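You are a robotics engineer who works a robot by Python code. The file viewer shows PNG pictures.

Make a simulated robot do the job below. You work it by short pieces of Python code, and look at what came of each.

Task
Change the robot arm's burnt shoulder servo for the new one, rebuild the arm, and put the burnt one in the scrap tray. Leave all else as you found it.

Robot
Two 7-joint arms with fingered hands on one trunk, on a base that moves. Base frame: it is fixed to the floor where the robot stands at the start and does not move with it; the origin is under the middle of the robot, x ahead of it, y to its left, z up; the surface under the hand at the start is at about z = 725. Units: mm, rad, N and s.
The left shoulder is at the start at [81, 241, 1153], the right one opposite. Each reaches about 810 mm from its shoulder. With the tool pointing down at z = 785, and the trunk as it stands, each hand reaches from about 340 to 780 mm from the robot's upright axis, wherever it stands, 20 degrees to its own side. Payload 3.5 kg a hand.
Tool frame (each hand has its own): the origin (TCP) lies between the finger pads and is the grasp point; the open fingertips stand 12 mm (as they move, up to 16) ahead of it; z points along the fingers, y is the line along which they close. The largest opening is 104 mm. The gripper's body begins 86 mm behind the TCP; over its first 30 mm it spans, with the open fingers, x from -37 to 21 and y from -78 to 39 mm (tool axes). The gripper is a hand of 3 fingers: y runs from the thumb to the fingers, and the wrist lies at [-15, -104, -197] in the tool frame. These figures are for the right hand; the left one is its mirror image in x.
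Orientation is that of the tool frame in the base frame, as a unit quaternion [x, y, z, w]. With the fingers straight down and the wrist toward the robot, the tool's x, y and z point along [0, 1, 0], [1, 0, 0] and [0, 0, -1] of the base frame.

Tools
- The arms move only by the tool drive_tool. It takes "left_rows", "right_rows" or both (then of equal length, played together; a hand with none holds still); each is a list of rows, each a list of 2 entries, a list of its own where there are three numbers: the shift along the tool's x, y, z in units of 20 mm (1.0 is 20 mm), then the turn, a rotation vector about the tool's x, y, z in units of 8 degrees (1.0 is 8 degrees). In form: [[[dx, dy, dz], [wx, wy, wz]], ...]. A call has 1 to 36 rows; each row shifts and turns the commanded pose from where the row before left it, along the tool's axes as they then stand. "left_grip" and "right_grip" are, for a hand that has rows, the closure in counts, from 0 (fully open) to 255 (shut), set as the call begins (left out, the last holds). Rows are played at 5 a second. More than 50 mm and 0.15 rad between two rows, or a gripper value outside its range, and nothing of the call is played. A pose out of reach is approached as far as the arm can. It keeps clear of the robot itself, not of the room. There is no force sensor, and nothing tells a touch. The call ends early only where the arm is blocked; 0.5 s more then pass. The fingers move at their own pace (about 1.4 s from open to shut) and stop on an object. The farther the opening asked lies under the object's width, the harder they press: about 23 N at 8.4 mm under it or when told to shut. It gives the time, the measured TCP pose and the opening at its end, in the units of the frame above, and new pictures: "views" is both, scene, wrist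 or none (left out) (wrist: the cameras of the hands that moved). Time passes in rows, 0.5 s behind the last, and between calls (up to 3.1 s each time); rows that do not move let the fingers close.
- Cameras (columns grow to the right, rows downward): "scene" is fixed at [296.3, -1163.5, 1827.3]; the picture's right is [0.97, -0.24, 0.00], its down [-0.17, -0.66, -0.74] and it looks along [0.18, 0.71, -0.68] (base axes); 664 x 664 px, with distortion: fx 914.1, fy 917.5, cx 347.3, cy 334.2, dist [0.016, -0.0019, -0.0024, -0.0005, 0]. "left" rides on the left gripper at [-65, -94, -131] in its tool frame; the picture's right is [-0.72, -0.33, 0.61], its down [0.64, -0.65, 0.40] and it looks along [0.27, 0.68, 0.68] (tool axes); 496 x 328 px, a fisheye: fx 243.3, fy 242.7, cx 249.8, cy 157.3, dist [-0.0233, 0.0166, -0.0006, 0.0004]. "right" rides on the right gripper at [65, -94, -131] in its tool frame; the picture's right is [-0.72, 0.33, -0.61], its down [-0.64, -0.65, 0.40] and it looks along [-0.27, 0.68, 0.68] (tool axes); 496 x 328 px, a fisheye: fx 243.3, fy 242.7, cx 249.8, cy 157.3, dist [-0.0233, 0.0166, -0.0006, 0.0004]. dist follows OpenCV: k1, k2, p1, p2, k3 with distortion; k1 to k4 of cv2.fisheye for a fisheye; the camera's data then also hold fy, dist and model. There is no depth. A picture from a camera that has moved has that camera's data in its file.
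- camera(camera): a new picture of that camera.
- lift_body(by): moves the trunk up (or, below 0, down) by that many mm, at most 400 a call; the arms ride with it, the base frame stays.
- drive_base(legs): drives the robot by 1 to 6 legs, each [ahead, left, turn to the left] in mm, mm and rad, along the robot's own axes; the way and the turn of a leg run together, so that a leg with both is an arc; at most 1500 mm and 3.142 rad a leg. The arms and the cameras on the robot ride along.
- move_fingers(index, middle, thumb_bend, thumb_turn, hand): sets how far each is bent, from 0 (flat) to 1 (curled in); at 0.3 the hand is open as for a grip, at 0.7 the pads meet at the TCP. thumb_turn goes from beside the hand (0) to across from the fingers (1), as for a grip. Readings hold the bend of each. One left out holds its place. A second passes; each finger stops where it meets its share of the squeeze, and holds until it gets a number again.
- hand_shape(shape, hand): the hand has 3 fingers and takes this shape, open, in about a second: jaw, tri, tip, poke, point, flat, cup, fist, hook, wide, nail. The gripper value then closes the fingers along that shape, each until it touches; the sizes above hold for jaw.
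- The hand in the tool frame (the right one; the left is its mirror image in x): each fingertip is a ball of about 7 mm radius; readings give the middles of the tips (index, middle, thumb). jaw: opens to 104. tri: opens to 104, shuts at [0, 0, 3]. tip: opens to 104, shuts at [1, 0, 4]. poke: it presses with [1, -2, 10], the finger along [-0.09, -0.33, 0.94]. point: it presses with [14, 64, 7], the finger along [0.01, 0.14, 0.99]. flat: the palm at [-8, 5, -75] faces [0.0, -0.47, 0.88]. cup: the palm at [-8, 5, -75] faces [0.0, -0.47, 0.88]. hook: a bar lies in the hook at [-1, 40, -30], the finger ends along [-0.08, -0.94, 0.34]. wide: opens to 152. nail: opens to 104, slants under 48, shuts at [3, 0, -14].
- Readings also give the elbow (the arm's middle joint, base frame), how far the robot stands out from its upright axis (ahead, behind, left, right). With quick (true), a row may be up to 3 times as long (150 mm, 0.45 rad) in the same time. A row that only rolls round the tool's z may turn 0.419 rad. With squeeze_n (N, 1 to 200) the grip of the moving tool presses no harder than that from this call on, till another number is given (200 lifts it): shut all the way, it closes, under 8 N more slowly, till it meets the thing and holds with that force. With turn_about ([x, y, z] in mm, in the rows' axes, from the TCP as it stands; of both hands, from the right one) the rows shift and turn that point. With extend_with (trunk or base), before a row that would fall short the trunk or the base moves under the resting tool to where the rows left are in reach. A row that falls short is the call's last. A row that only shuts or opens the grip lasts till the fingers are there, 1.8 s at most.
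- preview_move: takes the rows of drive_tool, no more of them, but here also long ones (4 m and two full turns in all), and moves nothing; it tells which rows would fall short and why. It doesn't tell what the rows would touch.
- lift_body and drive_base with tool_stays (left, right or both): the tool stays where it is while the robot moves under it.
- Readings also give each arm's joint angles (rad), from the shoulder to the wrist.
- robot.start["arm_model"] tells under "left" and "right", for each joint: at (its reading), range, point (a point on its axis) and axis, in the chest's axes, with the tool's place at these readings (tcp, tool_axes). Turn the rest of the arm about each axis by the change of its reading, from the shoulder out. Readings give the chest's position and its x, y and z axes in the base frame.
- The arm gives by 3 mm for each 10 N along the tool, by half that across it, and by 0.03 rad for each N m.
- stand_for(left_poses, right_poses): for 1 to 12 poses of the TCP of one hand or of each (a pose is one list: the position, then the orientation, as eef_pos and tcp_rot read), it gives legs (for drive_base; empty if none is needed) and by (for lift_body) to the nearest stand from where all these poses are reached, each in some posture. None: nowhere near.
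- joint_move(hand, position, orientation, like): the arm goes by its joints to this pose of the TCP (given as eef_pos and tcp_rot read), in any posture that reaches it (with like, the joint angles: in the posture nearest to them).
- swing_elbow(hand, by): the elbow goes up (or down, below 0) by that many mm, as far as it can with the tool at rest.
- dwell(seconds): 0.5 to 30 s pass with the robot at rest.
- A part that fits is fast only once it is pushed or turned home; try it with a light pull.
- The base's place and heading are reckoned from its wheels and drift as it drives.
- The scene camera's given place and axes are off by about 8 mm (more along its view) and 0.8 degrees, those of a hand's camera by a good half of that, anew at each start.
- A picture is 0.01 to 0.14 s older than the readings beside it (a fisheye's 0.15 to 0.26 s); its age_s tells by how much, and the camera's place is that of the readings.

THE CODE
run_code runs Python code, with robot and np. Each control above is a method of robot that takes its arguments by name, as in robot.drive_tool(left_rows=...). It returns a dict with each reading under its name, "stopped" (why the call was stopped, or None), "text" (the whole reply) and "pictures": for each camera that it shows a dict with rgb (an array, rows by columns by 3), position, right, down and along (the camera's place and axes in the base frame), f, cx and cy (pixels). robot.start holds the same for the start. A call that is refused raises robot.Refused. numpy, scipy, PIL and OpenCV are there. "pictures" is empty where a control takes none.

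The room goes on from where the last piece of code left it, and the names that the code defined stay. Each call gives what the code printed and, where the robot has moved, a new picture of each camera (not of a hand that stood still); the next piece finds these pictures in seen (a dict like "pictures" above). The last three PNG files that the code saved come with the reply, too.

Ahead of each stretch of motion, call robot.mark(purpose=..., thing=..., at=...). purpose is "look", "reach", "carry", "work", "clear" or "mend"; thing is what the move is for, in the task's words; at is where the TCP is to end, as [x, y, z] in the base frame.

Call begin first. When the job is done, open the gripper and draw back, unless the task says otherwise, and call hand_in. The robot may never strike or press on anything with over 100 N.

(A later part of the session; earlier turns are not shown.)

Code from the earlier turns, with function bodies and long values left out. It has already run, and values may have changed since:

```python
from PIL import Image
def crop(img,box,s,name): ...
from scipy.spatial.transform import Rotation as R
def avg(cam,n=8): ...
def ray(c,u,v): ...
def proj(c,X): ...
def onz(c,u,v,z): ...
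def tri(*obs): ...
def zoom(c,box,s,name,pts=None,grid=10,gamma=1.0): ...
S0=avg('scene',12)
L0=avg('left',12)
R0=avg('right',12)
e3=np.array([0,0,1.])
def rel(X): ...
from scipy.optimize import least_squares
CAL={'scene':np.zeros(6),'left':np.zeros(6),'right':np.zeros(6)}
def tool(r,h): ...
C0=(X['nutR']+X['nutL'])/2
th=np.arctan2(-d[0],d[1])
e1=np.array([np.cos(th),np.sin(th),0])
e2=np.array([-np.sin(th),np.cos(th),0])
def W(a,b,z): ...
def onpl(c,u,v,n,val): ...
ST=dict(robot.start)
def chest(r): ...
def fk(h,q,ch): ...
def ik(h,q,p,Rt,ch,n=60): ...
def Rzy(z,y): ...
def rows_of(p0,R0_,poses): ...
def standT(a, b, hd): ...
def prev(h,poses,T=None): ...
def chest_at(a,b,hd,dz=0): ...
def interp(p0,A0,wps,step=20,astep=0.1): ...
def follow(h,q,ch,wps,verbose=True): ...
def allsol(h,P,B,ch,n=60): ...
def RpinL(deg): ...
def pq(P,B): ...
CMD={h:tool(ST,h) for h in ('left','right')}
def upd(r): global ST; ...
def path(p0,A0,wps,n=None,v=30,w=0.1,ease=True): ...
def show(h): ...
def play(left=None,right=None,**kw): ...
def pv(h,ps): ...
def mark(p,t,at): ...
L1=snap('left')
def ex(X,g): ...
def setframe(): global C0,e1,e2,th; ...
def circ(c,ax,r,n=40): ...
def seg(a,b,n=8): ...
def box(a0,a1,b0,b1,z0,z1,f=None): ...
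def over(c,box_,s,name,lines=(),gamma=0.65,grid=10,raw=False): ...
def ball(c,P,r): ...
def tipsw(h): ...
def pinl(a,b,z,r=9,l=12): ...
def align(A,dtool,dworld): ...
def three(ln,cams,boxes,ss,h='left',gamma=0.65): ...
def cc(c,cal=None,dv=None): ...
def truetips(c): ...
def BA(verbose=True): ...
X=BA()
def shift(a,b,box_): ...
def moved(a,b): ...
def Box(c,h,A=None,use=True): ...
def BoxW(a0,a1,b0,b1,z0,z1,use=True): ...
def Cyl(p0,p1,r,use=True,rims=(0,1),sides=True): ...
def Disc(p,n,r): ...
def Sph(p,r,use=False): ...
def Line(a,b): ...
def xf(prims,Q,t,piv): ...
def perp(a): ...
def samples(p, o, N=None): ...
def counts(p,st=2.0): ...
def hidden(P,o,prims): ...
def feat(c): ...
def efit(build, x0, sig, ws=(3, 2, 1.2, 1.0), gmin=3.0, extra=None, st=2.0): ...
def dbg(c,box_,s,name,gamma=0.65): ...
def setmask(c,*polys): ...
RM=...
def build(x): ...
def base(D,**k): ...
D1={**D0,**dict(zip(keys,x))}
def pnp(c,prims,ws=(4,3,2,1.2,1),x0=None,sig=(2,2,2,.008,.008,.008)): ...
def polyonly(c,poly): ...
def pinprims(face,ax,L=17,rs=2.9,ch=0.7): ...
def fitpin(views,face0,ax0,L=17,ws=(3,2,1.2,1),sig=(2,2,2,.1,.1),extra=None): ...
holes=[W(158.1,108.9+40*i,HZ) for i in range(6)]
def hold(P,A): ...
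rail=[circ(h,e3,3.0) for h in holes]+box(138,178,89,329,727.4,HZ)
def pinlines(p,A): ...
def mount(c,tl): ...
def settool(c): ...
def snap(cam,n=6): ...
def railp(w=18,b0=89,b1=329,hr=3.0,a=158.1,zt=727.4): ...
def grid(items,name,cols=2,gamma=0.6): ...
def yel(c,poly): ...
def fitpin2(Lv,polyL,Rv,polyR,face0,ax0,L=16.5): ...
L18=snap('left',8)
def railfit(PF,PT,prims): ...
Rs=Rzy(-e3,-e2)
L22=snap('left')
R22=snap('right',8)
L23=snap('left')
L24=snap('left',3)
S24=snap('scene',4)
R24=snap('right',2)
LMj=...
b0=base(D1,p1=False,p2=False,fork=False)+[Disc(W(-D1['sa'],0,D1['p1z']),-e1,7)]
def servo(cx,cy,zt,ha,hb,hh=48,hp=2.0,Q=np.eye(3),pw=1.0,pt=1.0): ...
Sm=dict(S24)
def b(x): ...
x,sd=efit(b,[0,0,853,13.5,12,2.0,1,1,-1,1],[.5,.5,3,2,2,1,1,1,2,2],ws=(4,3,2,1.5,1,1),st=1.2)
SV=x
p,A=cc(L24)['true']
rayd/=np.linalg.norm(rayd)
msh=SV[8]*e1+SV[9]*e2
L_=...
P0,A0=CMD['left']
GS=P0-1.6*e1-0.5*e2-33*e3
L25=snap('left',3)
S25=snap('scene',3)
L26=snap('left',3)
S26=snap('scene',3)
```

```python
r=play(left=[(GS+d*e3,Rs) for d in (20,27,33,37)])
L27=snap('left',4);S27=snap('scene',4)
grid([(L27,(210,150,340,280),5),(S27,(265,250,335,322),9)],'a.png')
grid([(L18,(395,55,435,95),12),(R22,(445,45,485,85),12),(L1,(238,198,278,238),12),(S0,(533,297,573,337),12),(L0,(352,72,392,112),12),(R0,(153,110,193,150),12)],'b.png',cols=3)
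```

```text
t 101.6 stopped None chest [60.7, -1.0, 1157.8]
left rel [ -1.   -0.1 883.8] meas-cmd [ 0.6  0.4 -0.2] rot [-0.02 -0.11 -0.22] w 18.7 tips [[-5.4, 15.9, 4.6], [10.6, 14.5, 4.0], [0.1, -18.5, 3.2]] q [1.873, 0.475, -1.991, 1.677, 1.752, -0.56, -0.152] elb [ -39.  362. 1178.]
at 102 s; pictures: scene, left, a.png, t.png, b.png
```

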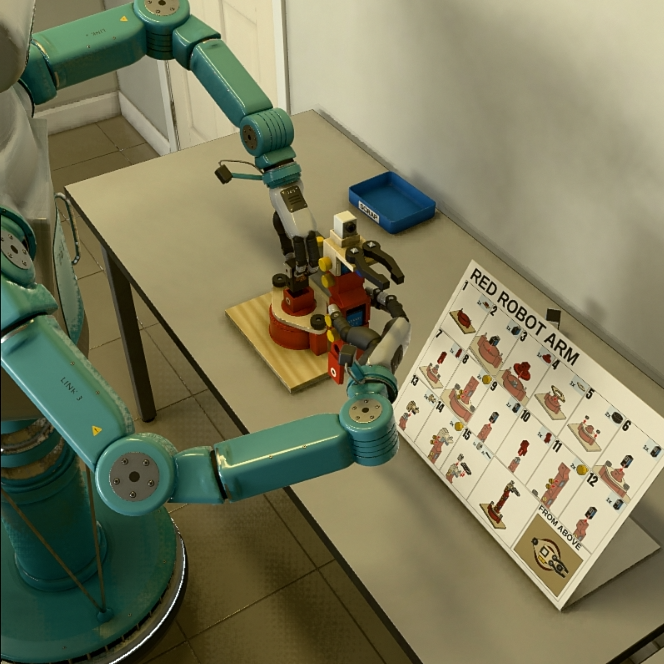

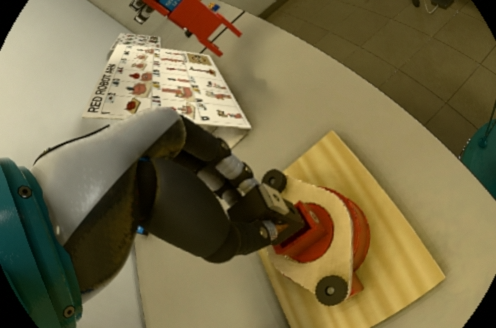

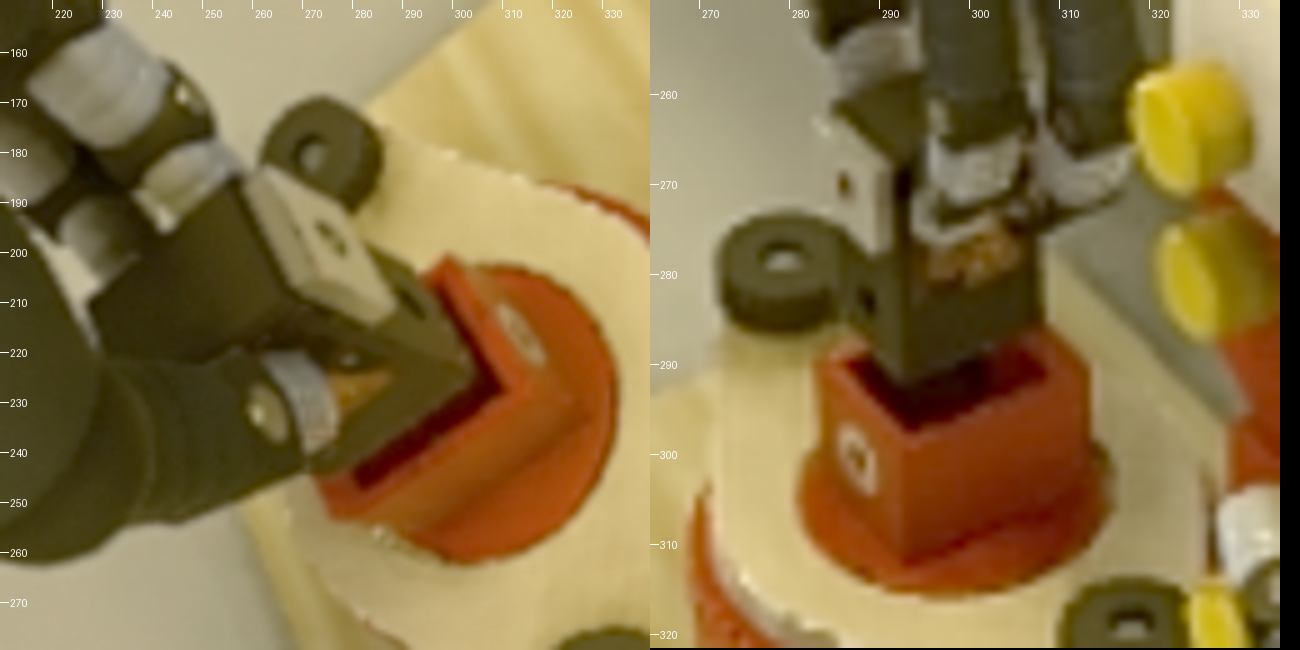

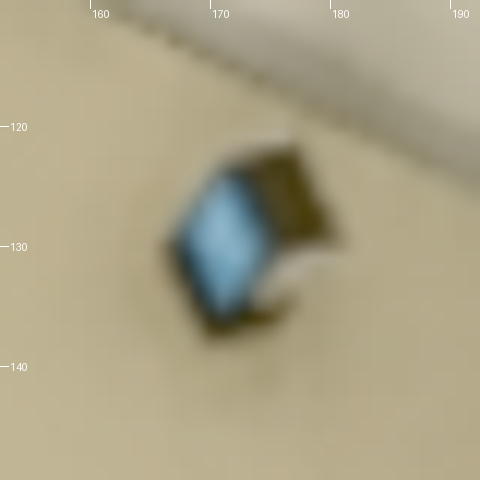

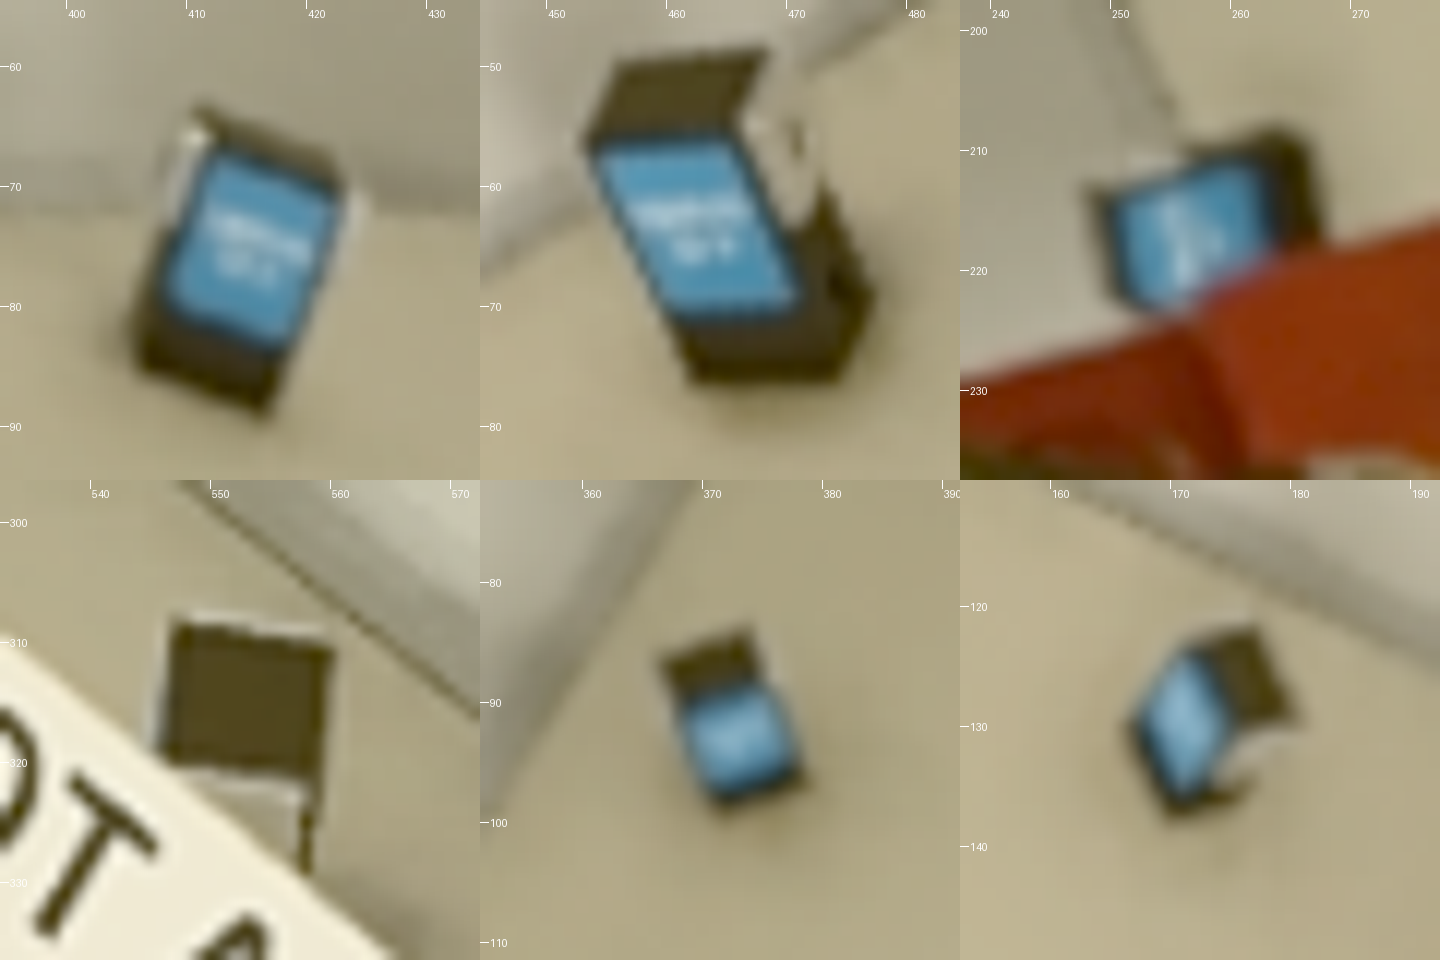

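```python
def Rz(a): return R.from_rotvec(e3*a).as_matrix()
cs=[onpl(S0,u,v,e3,777) for u,v in ((546.8,308.5),(560.3,310.6),(558.9,321.3),(545.7,319.7))]
print([rel(c) for c in cs],rel(np.mean(cs,0)))
d=cs[1]-cs[0]+cs[2]-cs[3];print(np.degrees(np.arctan2(d@e2,d@e1)),np.linalg.norm(d)/2);d=cs[0]-cs[3]+cs[1]-cs[2];print(np.degrees(np.arctan2(d@e2,d@e1)),np.linalg.norm(d)/2)
Sn=polyonly(S0,[(535,300),(570,300),(570,332),(559,330),(543,317)]);R22['dv']=np.zeros(6)
def b(x):
    pr=servo(x[0],x[1],x[2],x[4],x[5],hh=x[2]-727.4,hp=2.5,Q=Rz(x[3]),pw=1.5,pt=0.5)
    return [(Sn,cc(Sn),pr),(R22,cc(R22,dv=np.r_[0,0,0,x[6:9]]),pr),(L18,cc(L18,dv=np.r_[L18['dv'][:3],x[9:12]]),pr),(R0,cc(R0),pr),(L0,cc(L0),pr)]
x,sd=efit(b,np.r_[374.5,-250.8,777,np.radians(54),15.3,12.2,np.zeros(6)],[3,3,2,.1,1,1]+[.006]*6,ws=(3,2,1.5,1,1),st=2);print(x,np.degrees(x[3]),sd);NS=x
ims=[]
for c,bx in ((Sn,(533,297,573,337)),(R22,(445,42,485,82)),(L18,(395,55,435,95))):
    dbg(c,bx,12,'/tmp/t.png');ims.append(np.array(Image.open('/tmp/t.png')))
Image.fromarray(np.hstack(ims)).save('a.png')
Rn=Rz(NS[3])@Rs;NP=W(NS[0],NS[1],770)
Rt=Rz(np.radians(100))@Rs;TP=W(350,215,772)
for st in [(-400,-100,-45),(-400,-50,-45),(-420,-80,-50),(-400,0,-45),(-400,-150,-30)]:
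    ch=chest_at(*st);print(st)
    q=np.array(ST['left_joint angles'])
    for P,B in ((TP,Rt),(NP,Rn)):
        best=None
        for q0 in (q,[1.2,0.5,-1.3,1.0,0.5,-0.6,0.5]):
            qq,e=ik('left',q0,P,B,ch,150)
            if best is None or e<best[1]: best=(qq,e)
        print('  ',best[0].round(2),round(best[1],3),rel(fk('left',best[0],ch)[2][3]))
```

```text
[array([ 377.1, -232.1,  777. ]), array([ 393.3, -249.5,  777. ]), array([ 371.4, -269.5,  777. ]), array([ 354.9, -253.7,  777. ])] [ 374.2 -251.2  777. ]
-45.56595811557348 23.342651245189785
43.31681359209583 30.32112907094652
scene n 108 mad 0.33; right n 186 mad 0.20; left n 204 mad 0.22; right n 200 mad 0.31; left n 221 mad 0.22; 
[ 374.146 -251.214  776.86     0.72    15.511   12.401    0.003    0.001    0.001    0.001    0.007    0.004] 41.2262074164182 [0.193 0.163 0.225 0.009 0.104 0.152 0.005 0.001 0.002 0.004 0.004 0.001]
(-400, -100, -45)
   [ 2.08  1.8  -2.46  1.3   1.04 -0.5   0.93] 0.0 [   8.8  253.6 1114.4]
   [ 1.23  0.81 -1.24  0.85  1.39 -0.65 -0.07] 0.0 [ 111.9   10.3 1048.1]
(-400, -50, -45)
   [ 2.01  1.72 -2.43  1.41  0.88 -0.56  1.21] 0.0 [  25.6  291.4 1124.5]
   [ 1.5   0.61 -1.94  0.62  2.   -0.48 -0.18] 0.0 [ 113.1   -7.4 1080.4]
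(-420, -80, -50)
   [ 2.1   1.87 -2.44  1.24  1.09 -0.51  0.85] 0.0 [   3.5  247.6 1107.1]
   [ 1.22  0.84 -1.22  0.74  1.48 -0.65 -0.18] 0.0 [ 101.3   -4.4 1050.5]
(-400, 0, -45)
   [ 1.9   1.62 -2.37  1.49  0.79 -0.63  1.42] 0.0 [  46.4  322.5 1133.1]
   [ 1.4   0.37 -1.59  0.25  1.85 -0.61 -0.34] 0.036 [  80.8  -21.3 1055.5]
(-400, -150, -30)
   [ 0.85  1.35 -1.11  1.09  1.17 -0.55  0.69] 0.0 [  -7.1  235.2 1089.8]
   [ 1.37  0.29 -1.21  0.25  1.6  -0.71 -0.6 ] 0.012 [  63.4  -68.3 1054.4]
at 102 s; pictures: t.png, a.png
```

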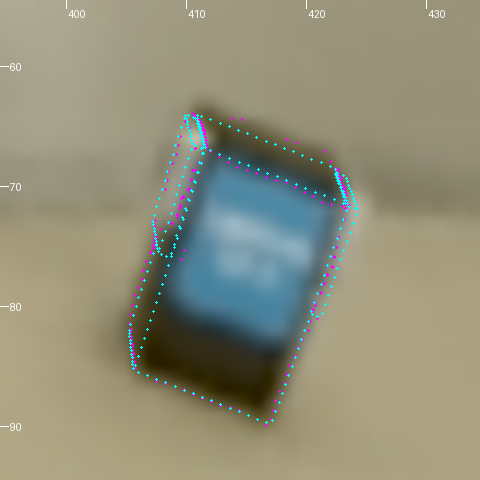

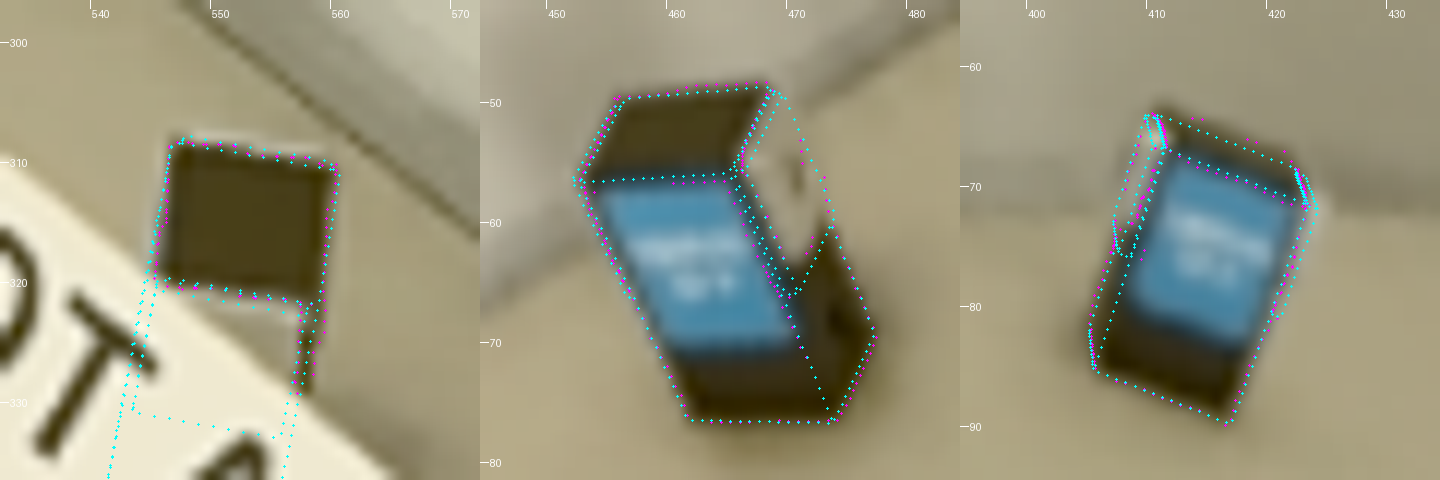

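```python
def cyl(r,z): return circ([0,0,z],e3,r,60)
Lz=[(cyl(150,727),(0,255,255)),(cyl(200,727),(255,255,0)),(cyl(240,0),(255,0,255)),(seg(W(-192,-600,727),W(-192,600,727)),(0,255,0))]
over(S27,(0,100,260,664),2.2,'a.png',Lz,grid=50,gamma=0.8)
L23['dv']=np.zeros(6);over(L23,(330,0,496,260),4,'b.png',Lz,grid=20,gamma=0.7)
for y in (-130,-60,0,60,130):
    print(y,[ (lambda o,d:(o+d*(y-o[1])/d[1]).round())(*ray(cc(S27),u,v)) for u,v in ((88,345),(80,400),(80,255),(72,200),(88,365))])
```

```text
-130 [array([ 163., -130.,  918.]), array([ 131., -130.,  810.]), array([ 183., -130., 1081.]), array([ 190., -130., 1168.]), array([ 156., -130.,  879.])]
-60 [array([155., -60., 857.]), array([121., -60., 742.]), array([ 176.,  -60., 1030.]), array([ 183.,  -60., 1124.]), array([147., -60., 816.])]
0 [array([148.,   0., 805.]), array([112.,   0., 683.]), array([170.,   0., 987.]), array([ 178.,    0., 1086.]), array([140.,   0., 761.])]
60 [array([141.,  60., 753.]), array([103.,  60., 625.]), array([165.,  60., 944.]), array([ 173.,   60., 1048.]), array([133.,  60., 707.])]
130 [array([133., 130., 692.]), array([ 93., 130., 557.]), array([158., 130., 894.]), array([ 166.,  130., 1003.]), array([124., 130., 643.])]
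at 102 s; pictures: a.png, b.png
```

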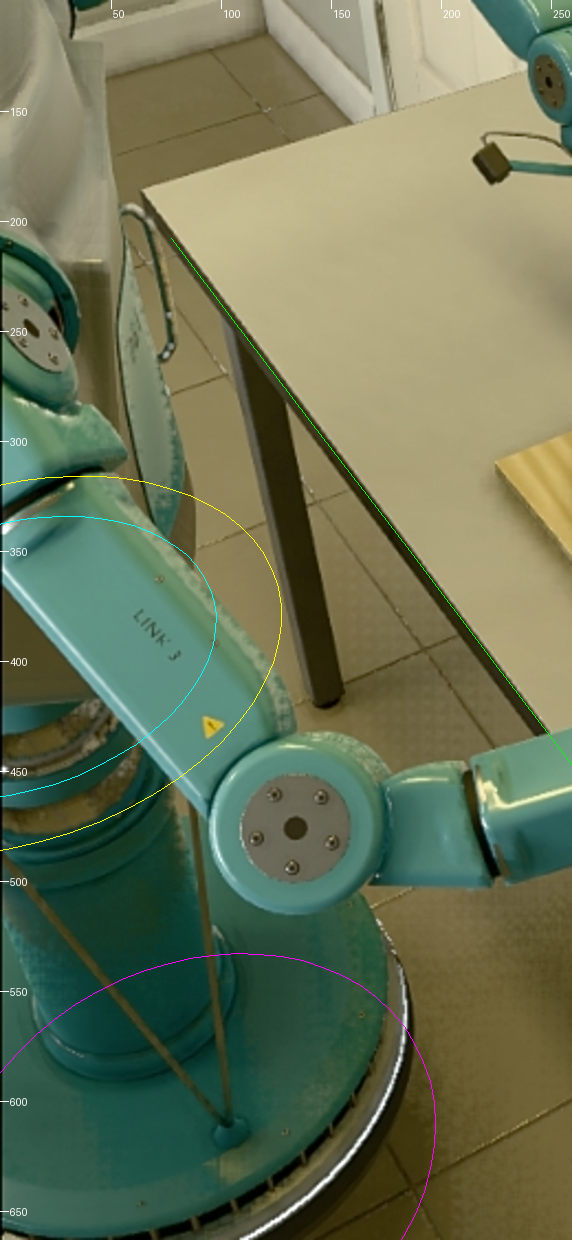

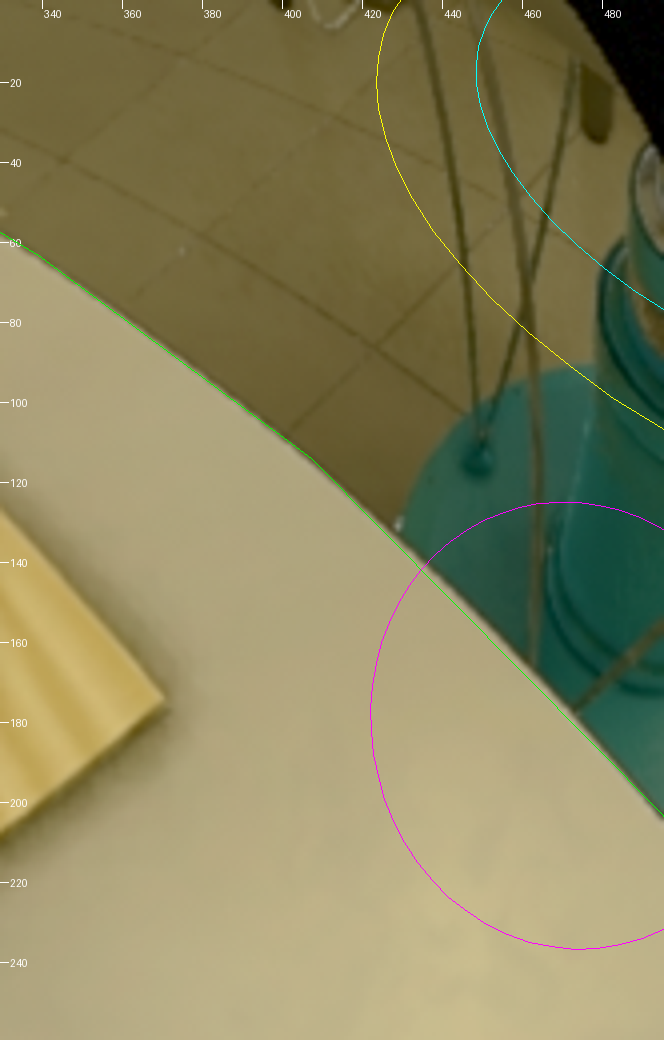

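```python
zoom(L24,(330,0,496,110),7,'a.png',gamma=0.55);zoom(L22,(330,0,496,110),7,'b.png',gamma=0.55)
print(rel(onpl(L24,432,5,e3,0)),rel(onpl(L22,412,6,e3,0)),rel(S0['position']))
print(rel(tri((cc(L24),432,5),(cc(L22),412,6))[0]))
```

```text
[-1273.7  -853.2     0. ] [-1212.1  -841.      0. ] [ -582.7 -1057.5  1827.3]
[-1014.2  -650.1   199.1]
at 102 s; pictures: a.png, b.png
```

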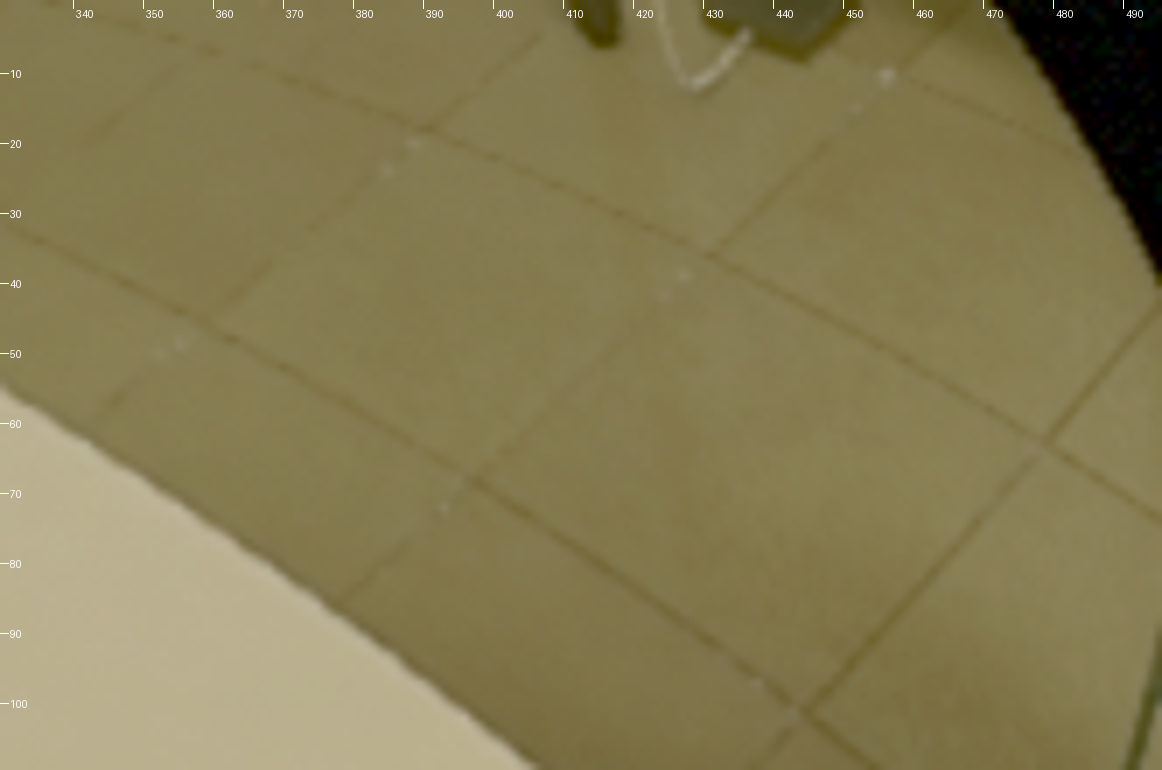

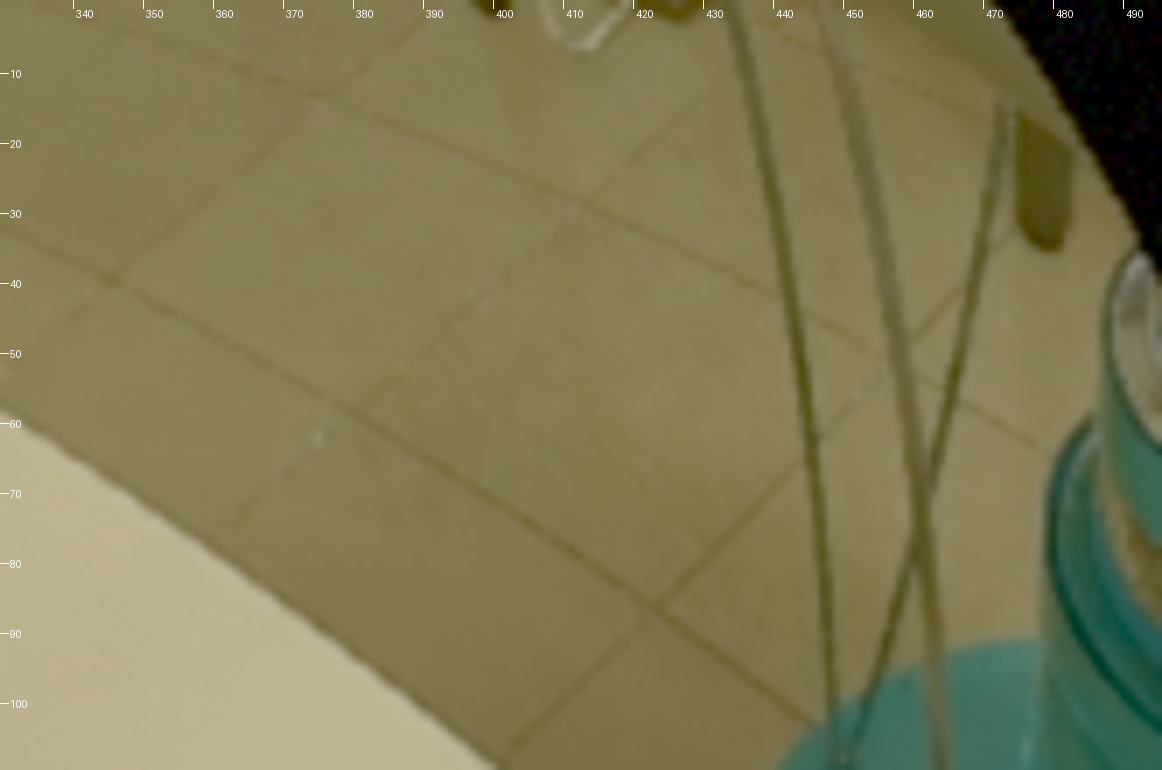

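```python
Rt=Rz(np.radians(90))@Rs
P0,A0=CMD['left']
pl=path(P0,A0,[(W(90,90,890),Rz(np.radians(42))@Rs),(W(240,205,860),Rt)]);pv('left',pl)
def legto(a,b,hd):
    x,y,t0=ST['robot x, y, heading'];o=W(a,b,0);d=R.from_euler('z',-t0).apply(o-[x,y,0])[:2];t=th+np.radians(hd)-t0
    V=np.array([[np.sin(t),-(1-np.cos(t))],[1-np.cos(t),np.sin(t)]])/t if abs(t)>1e-4 else np.eye(2)
    return [float(v) for v in np.linalg.solve(V,d)]+[float(t)]
STA=list(ST['robot x, y, heading']);print(STA,rel([STA[0],STA[1],0]))
mark('carry','burnt shoulder servo',W(358,225,775))
r=play(left=pl)
leg=legto(-425,-105,-50);print(leg)
r=upd(robot.drive_base(legs=[leg],tool_stays='left'));print(r['text'])
x,y,t=ST['robot x, y, heading'];print(rel([x,y,0]),np.degrees(t-th))
show('left');CMD['right']=tool(ST,'right');show('right')
L28=snap('left',3);S28=snap('scene',3)
trayl=[seg(X[a],X[b]) for a,b in (('t_nl','t_nr'),('t_nr','t_fr'),('t_fr','t_fl'),('t_fl','t_nl'))]
over(L28,(0,0,496,328),3,'a.png',trayl+rail,grid=20,gamma=0.8)
```

```text
every row is in reach
left fingertips at the last pose, as now bent (base frame): [[688.0, 295.0, 857.0], [683.0, 311.0, 857.0], [654.0, 290.0, 858.0]]
[0.4, 0.2, -0.002] [-491.2  139.8    0. ]
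t 106.2 stopped None chest [60.7, -1.0, 1157.5]
left rel [240.1 205.5 859.6] meas-cmd [ 0.1  0.5 -0.4] rot [-0.16  0.03 -0.09] w 18.4 tips [[-5.4, 15.9, 4.6], [10.6, 14.5, 4.0], [0.1, -18.5, 3.2]] q [1.848, 0.621, -2.114, 1.288, 1.112, -0.84, 1.312] elb [ -42.  406. 1166.]
[195.24495582672125, -166.68885153923208, -0.5453746264782421]
t: 112.2
left_eef_pos: [665.1, 305.3, 860.0]
left_tcp_rot: [0.578, 0.816, -0.002, -0.002]
left_gripper_width: 18.8
left_shape: jaw
left_bend: [0.65, 0.65, 0.62, 1.0]
left_fingertips: [[-5.4, 15.9, 4.6], [11.1, 15.5, 3.3], [0.1, -18.5, 3.2]]
left_joint angles: [2.012, 2.379, -1.892, 1.782, 1.112, -0.876, 0.407]
left_elbow: [286.0, 252.0, 1087.7]
right_eef_pos: [482.7, -689.7, 1012.6]
right_tcp_rot: [0.554, 0.442, 0.545, -0.449]
right_gripper_width: 38.3
right_shape: jaw
right_bend: [0.55, 0.54, 0.56, 1.0]
right_fingertips: [[5.7, 26.9, 3.2], [-11.0, 28.0, 3.8], [-1.3, -30.2, 3.0]]
right_joint angles: [0.728, 0.77, -0.295, 1.297, 2.32, -1.243, 0.178]
right_elbow: [110.2, -706.7, 974.9]
trunk travel left (down, up): [-248.0, 506.0]
robot x, y, heading: [143.8, -211.0, -0.527]
stands out: [609.0, 240.0, 763.0, 525.0]
chest position: [195.4, -241.2, 1152.4]
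chest axes: [[0.8494, -0.4985, -0.1734], [0.5062, 0.8624, 0.0001], [0.1495, -0.0879, 0.9848]]
[-422.8 -106.2    0. ] -48.83261989364124
left rel [236.1 216.4 860. ] meas-cmd [-3.9 11.4  0. ] rot [0.05 0.32 0.74] w 18.8 tips [[-5.4, 15.9, 4.6], [11.1, 15.5, 3.3], [0.1, -18.5, 3.2]] q [2.012, 2.379, -1.892, 1.782, 1.112, -0.876, 0.407] elb [-140.  287. 1088.]
right rel [-254.7 -668.1 1012.6] meas-cmd [0. 0. 0.] rot [0. 0. 0.] w 38.3 tips [[5.7, 26.9, 3.2], [-11.0, 28.0, 3.8], [-1.3, -30.2, 3.0]] q [0.728, 0.77, -0.295, 1.297, 2.32, -1.243, 0.178] elb [-613. -565.  975.]
at 112 s; pictures: scene, right, left, a.png
```

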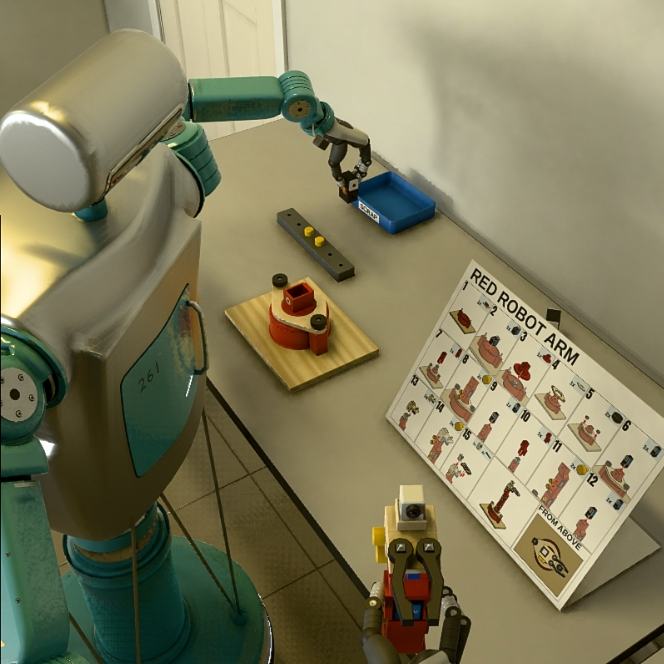

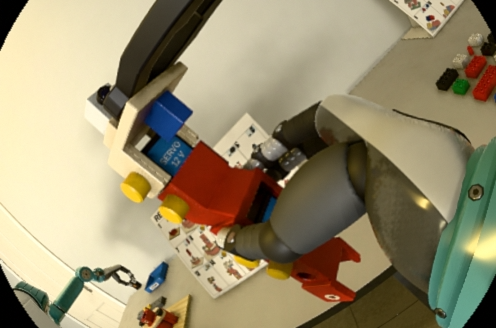

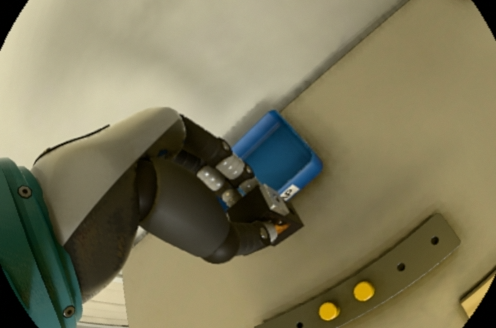

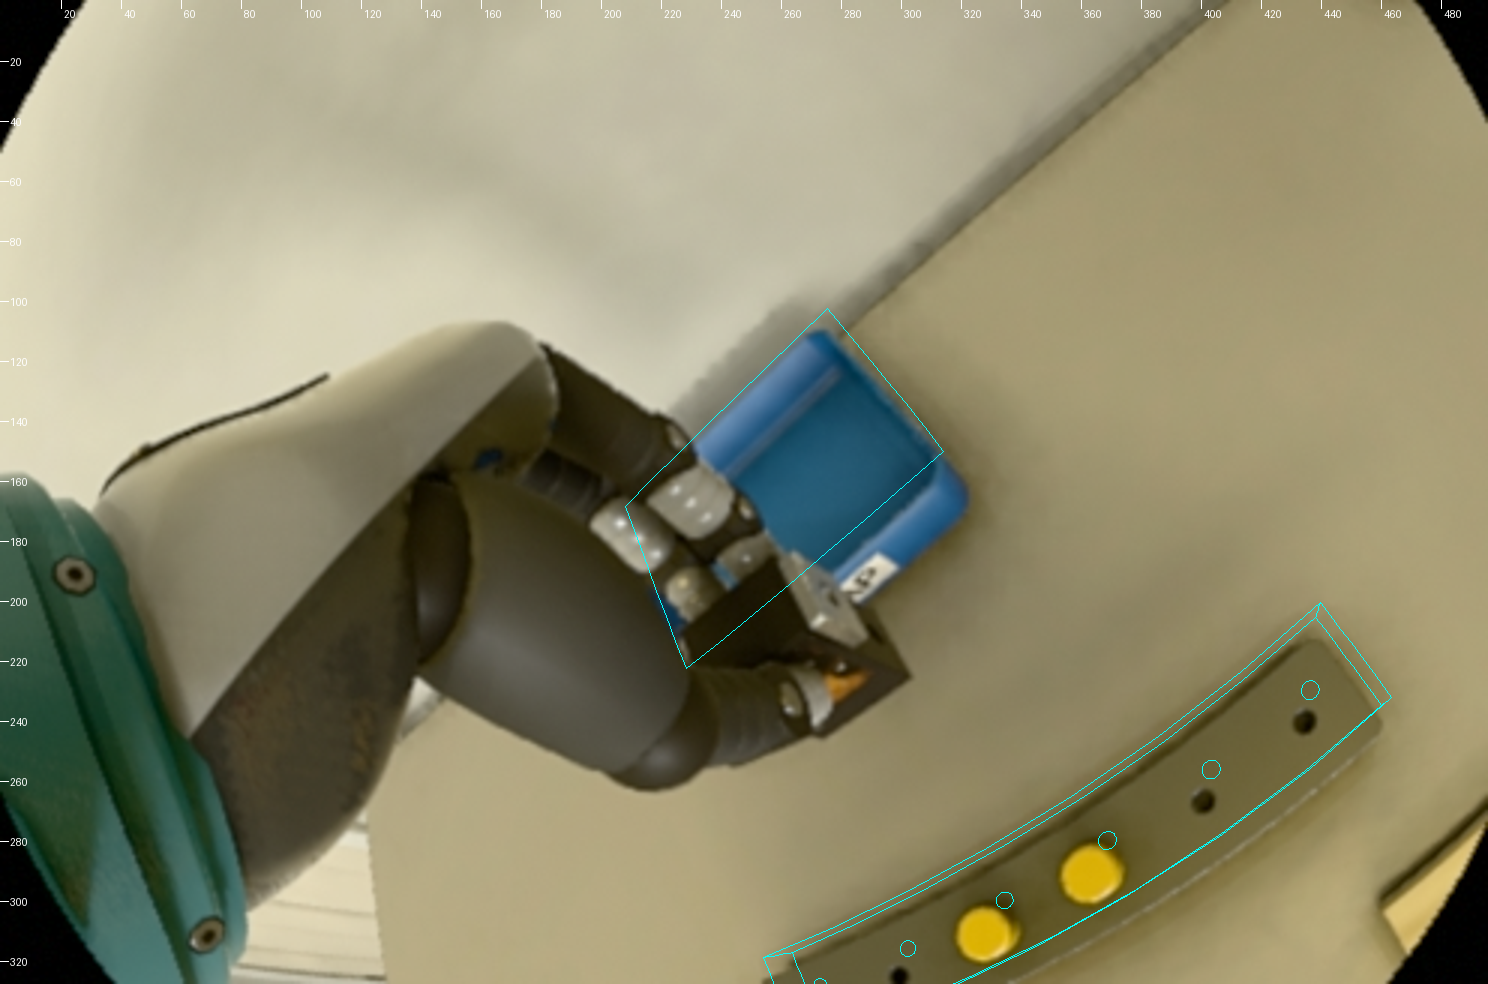

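```python
ODO=[np.eye(3),np.zeros(3)]
def tool(r,h): return ODO[0]@np.array(r[h+'_eef_pos'],float)+ODO[1],ODO[0]@R.from_quat(r[h+'_tcp_rot']).as_matrix()
def snap(cam,n=4):
    c=avg(cam,n);c['name']=cam
    if cam!='scene':
        c['position']=ODO[0]@c['position']+ODO[1]
        for k in ('right','down','along'): c[k]=ODO[0]@c[k]
        settool(c);c['tips']=np.array(ST[cam+'_fingertips'])
    return c
def chest(r): return ODO[0]@np.array(r['chest position'],float)+ODO[1],ODO[0]@np.array(r['chest axes'],float).T
def odo_from(c,obs):
    def res(x): 
        k=cc(c,dv=np.r_[x[0],x[1],x[2],0,0,x[3]]);return np.concatenate([proj(k,P)[0]-uv for P,uv in obs]+[[x[2]/2]])
    so=least_squares(res,np.zeros(4),x_scale=[1,1,1,.005]);print(so.x,so.fun.round(1));return so.x
def apply_odo(p,d,ang):
    Q=Rz(ang);t=p+np.array([d[0],d[1],0])-Q@p
    ODO[0]=Q@ODO[0];ODO[1]=Q@ODO[1]+t
    for h in CMD: CMD[h]=(Q@CMD[h][0]+t,Q@CMD[h][1])
CMD['left']=L28['tool']
x=odo_from(L28,[(holes[0],(434.3,240)),(holes[1],(400.6,266.6)),(holes[4],(299.3,324.8)),(holes[2]+12*e3,(363.3,290.7)),(holes[3]+12*e3,(328.6,311)),(X['t_fr'],(273,109.5)),(W(90,120,739.3),(460.5,301.5))])
apply_odo(L28['tool'][0],x[:2],x[3]);print(rel(CMD['left'][0]))
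TP=W(362,228,774.5);P0,A0=CMD['left']
pl=path(P0,A0,[(TP+55*e3-22*e1,Rt),(TP,Rt)],v=24);pv('left',pl)
for P,A in pl: print(rel(P),'servo bottom',round(P[2]-44))
```

```text
[ 9.804 -5.157  0.516 -0.013] [ 0.  -0.4  0.3 -0.5  0.7 -0.2  0.4 -0.1 -0.6 -0.2 -0.7  0.1 -0.3  1.3  0.3]
[242.7 206.8 858.9]
every row is in reach
left fingertips at the last pose, as now bent (base frame): [[787.0, 364.0, 772.0], [781.0, 380.0, 773.0], [753.0, 359.0, 773.0]]
[254.6 209.9 858.6] servo bottom 815
[278.5 215.9 855.9] servo bottom 812
[301.2 221.4 850.3] servo bottom 806
[320.3 225.4 842.5] servo bottom 799
[335.4 227.7 833.3] servo bottom 789
[346.6 228.3 821.4] servo bottom 777
[355.6 228.6 801.4] servo bottom 757
[360.6 228.3 782.7] servo bottom 739
[362.  228.  774.5] servo bottom 731
at 112 s; pictures: scene
```

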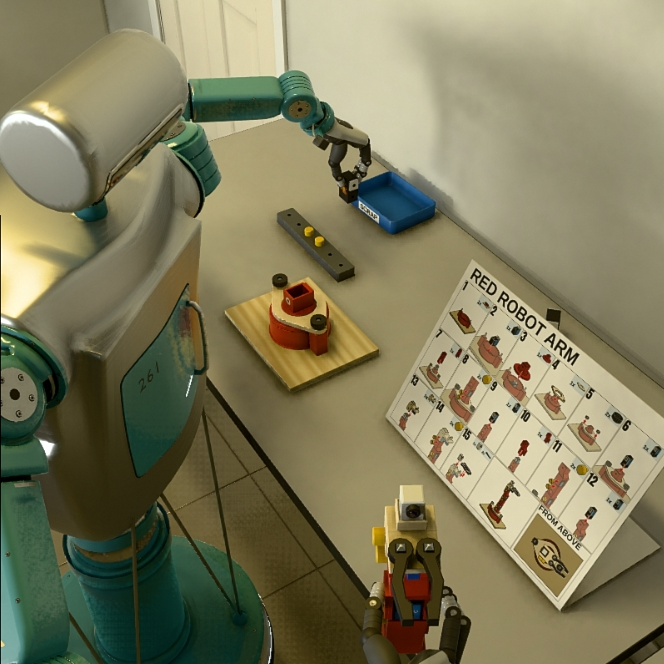

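```python
pl=path(P0,A0,[(TP+55*e3-22*e1,Rt),(TP+3*e3,Rt)],v=22)+[(TP+1*e3,Rt),(TP-0.5*e3,Rt)]
r=play(left=pl)
L29=snap('left',2);S29=snap('scene',2)
mark('clear','burnt shoulder servo',TP+70*e3)
r=play(left=[CMD['left']]*2,left_grip=125)
L30=snap('left',2);S30=snap('scene',3)
grid([(L29,(200,140,340,280),4.5),(L30,(200,140,340,280),4.5),(S29,(345,150,440,240),6.5),(S30,(345,150,440,240),6.5)],'a.png')
```

```text
t 114.8 stopped None chest [197.1, -241.7, 1149.3]
left rel [362.6 230.  775.7] meas-cmd [0.6 2.  1.7] rot [0.03 0.16 0.  ] w 18.8 tips [[-5.4, 15.9, 4.6], [11.1, 15.5, 3.3], [0.1, -18.5, 3.2]] q [2.381, 1.934, -2.477, 0.979, 1.541, -0.557, 0.026] elb [ -10.  223. 1076.]
t 116.6 stopped None chest [197.1, -241.7, 1149.3]
left rel [362.4 230.  775.8] meas-cmd [0.4 2.  1.8] rot [0.03 0.16 0.  ] w 51.9 tips [[-6.1, 32.0, 4.3], [10.9, 34.2, 3.7], [0.6, -35.0, 2.7]] q [2.381, 1.934, -2.475, 0.981, 1.541, -0.559, 0.026] elb [ -10.  223. 1076.]
at 117 s; pictures: scene, left, t.png, a.png
```

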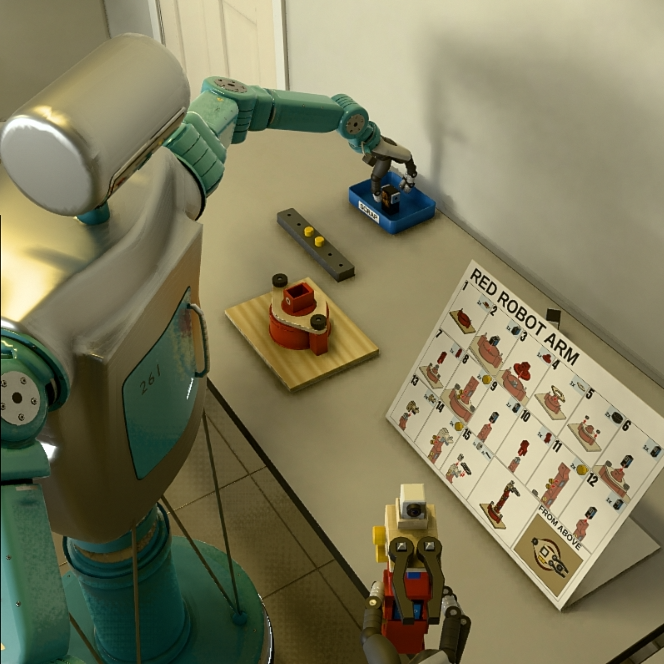

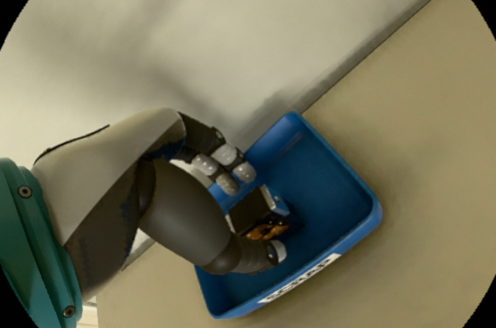

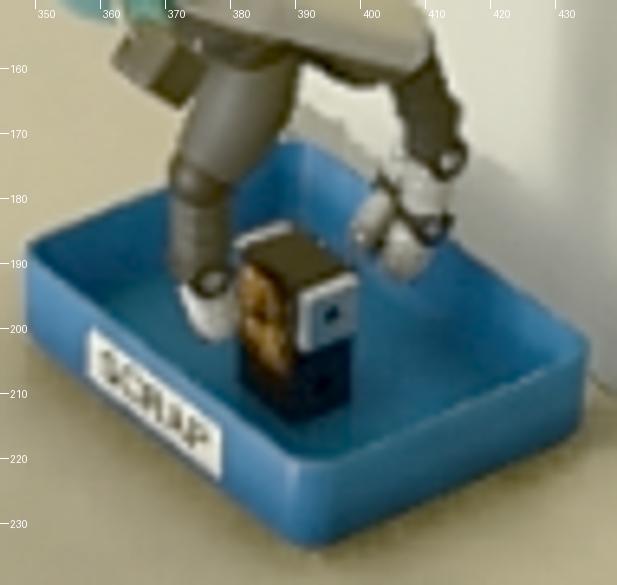

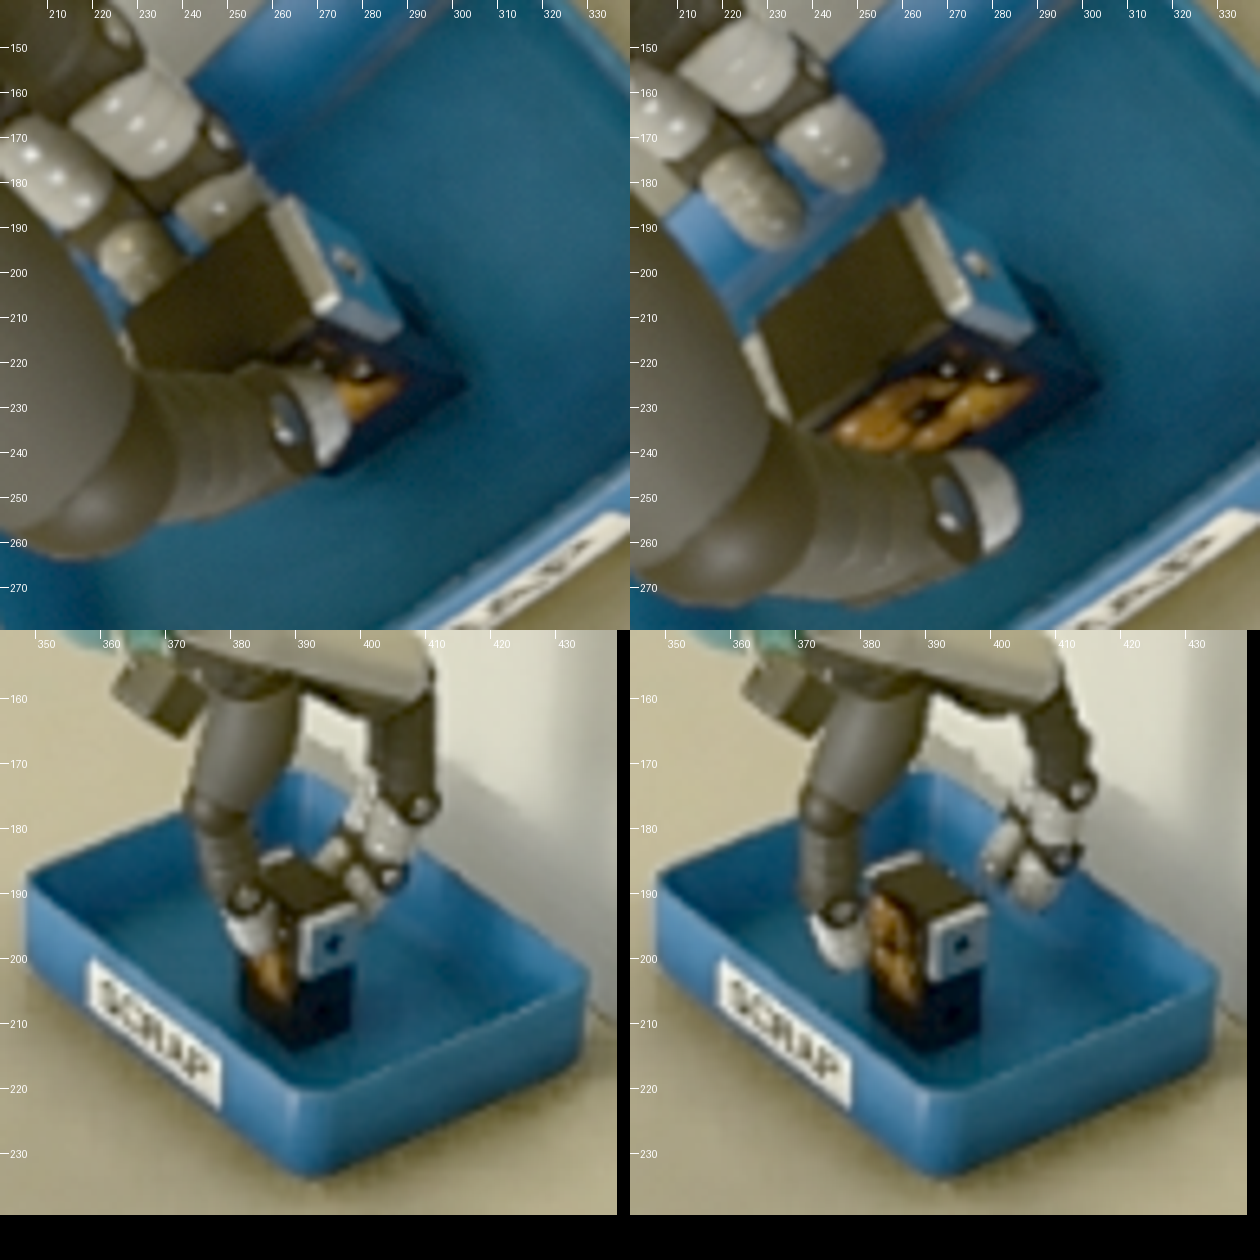

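```python
Rn=Rz(np.radians(43))@Rs;NC=W(374.2,-251.2,777)
NG=NC+Rn@np.array([-1.3,0,0])-6*e3
P0,A0=CMD['left']
pl=path(P0,A0,[(P0+42*e3-3*e1,A0),(W(335,20,850),Rz(np.radians(66))@Rs),(NG+52*e3+Rn@np.array([0,-22,0]),Rn),(NG+32*e3,Rn)],v=36);print(len(pl));pv('left',pl)
q=ST['left_joint angles']
for P,A in pl[1::2]:
    q,e=ik('left',q,P,A,chest(ST));pt=fk('left',q,chest(ST))[2];print(rel(P),round(e,3),'elbow',rel(pt[3]),'w',rel(pt[5]),'cam',rel(P+A@[-65,-94,-131]),'knuckle',rel(P+A@[25,58,-40]))
mark('reach','new servo',NG)
r=play(left=pl)
L31=snap('left',4);S31=snap('scene',4)
ns=[seg(NC+Rz(np.radians(43))@(a*e1+b*e2)-z*e3,NC+Rz(np.radians(43))@(c*e1+d*e2)-w*e3) for (a,b,z,c,d,w) in [(-15.3,-12,0,15.3,-12,0),(15.3,-12,0,15.3,12,0),(15.3,12,0,-15.3,12,0),(-15.3,12,0,-15.3,-12,0),(-15.3,12,0,-15.3,12,49.6),(-15.3,-12,0,-15.3,-12,49.6),(-15.3,12,49.6,-15.3,-12,49.6),(-15.3,12,49.6,15.3,12,49.6)]]
over(L31,(210,150,350,290),8,'a.png',ns);over(S31,(515,260,595,345),12,'b.png',ns+[ball(S31,t,7) for t in tipsw('left')])
```

```text
20
every row is in reach
left fingertips at the last pose, as now bent (base frame): [[967.0, -105.0, 801.0], [976.0, -90.0, 801.0], [909.0, -68.0, 802.0]]
[359.6 228.3 804.8] 0.0 elbow [ -11.3  230.6 1086.8] w [ 255.1  243.5 1002.1] cam [265.6 163.3 935.8] knuckle [417.6 253.3 844.8]
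[356.6 212.5 828.3] 0.0 elbow [ -18.6  237.3 1094.5] w [ 252.6  230.8 1025.6] cam [260.6 150.4 959.3] knuckle [415.3 235.7 868.3]
[347.7 147.3 841.9] 0.0 elbow [ -19.4  239.  1100.5] w [ 247.1  179.6 1039.2] cam [244.2  98.8 972.9] knuckle [409.  162.4 881.9]
[338.2  63.8 848.9] 0.0 elbow [  -2.7  228.5 1107.5] w [ 244.6  112.5 1046.2] cam [228.1  33.4 979.9] knuckle [401.2  68.3 888.9]
[333.9  -6.9 849.8] 0.0 elbow [  24.2  207.3 1117.2] w [ 247.4   53.8 1047. ] cam [220.7 -22.5 980.8] knuckle [396.9 -10.7 889.8]
[332.5 -78.9 846.9] 0.0 elbow [  58.2  171.  1132.7] w [ 255.    -7.3 1044.2] cam [218.2 -79.2 977.9] knuckle [394.5 -91.2 886.9]
[ 335.9 -150.5  840.5] 0.0 elbow [  91.5  116.6 1149.3] w [ 267.9  -69.8 1037.8] cam [ 222.5 -136.7  971.5] knuckle [ 395.9 -170.4  880.5]
[ 347.3 -210.8  830.4] 0.0 elbow [ 112.4   55.8 1152.4] w [ 285.9 -124.9 1027.7] cam [ 235.4 -187.9  961.4] knuckle [ 405.5 -235.4  870.4]
[ 362.6 -241.8  818.4] 0.0 elbow [ 118.9   15.6 1140.2] w [ 302.4 -155.  1015.6] cam [ 250.9 -217.4  949.4] knuckle [ 420.4 -267.2  858.4]
[ 373.2 -252.1  803. ] 0.0 elbow [ 119.3   -5.4 1123.5] w [ 313.  -165.3 1000.3] cam [ 261.6 -227.7  934. ] knuckle [ 431.1 -277.5  843. ]
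t 121.0 stopped None chest [195.6, -241.9, 1154.6]
left rel [ 372.2 -250.3  804.5] meas-cmd [-1.   1.8  1.5] rot [0.11 0.02 0.3 ] w 51.5 tips [[-6.0, 33.7, 4.2], [10.9, 34.2, 3.7], [0.6, -35.0, 2.7]] q [1.632, 0.979, -1.995, 0.96, 1.845, -0.473, -0.023] elb [ 113.    4. 1118.]
at 121 s; pictures: scene, left, a.png, b.png
```

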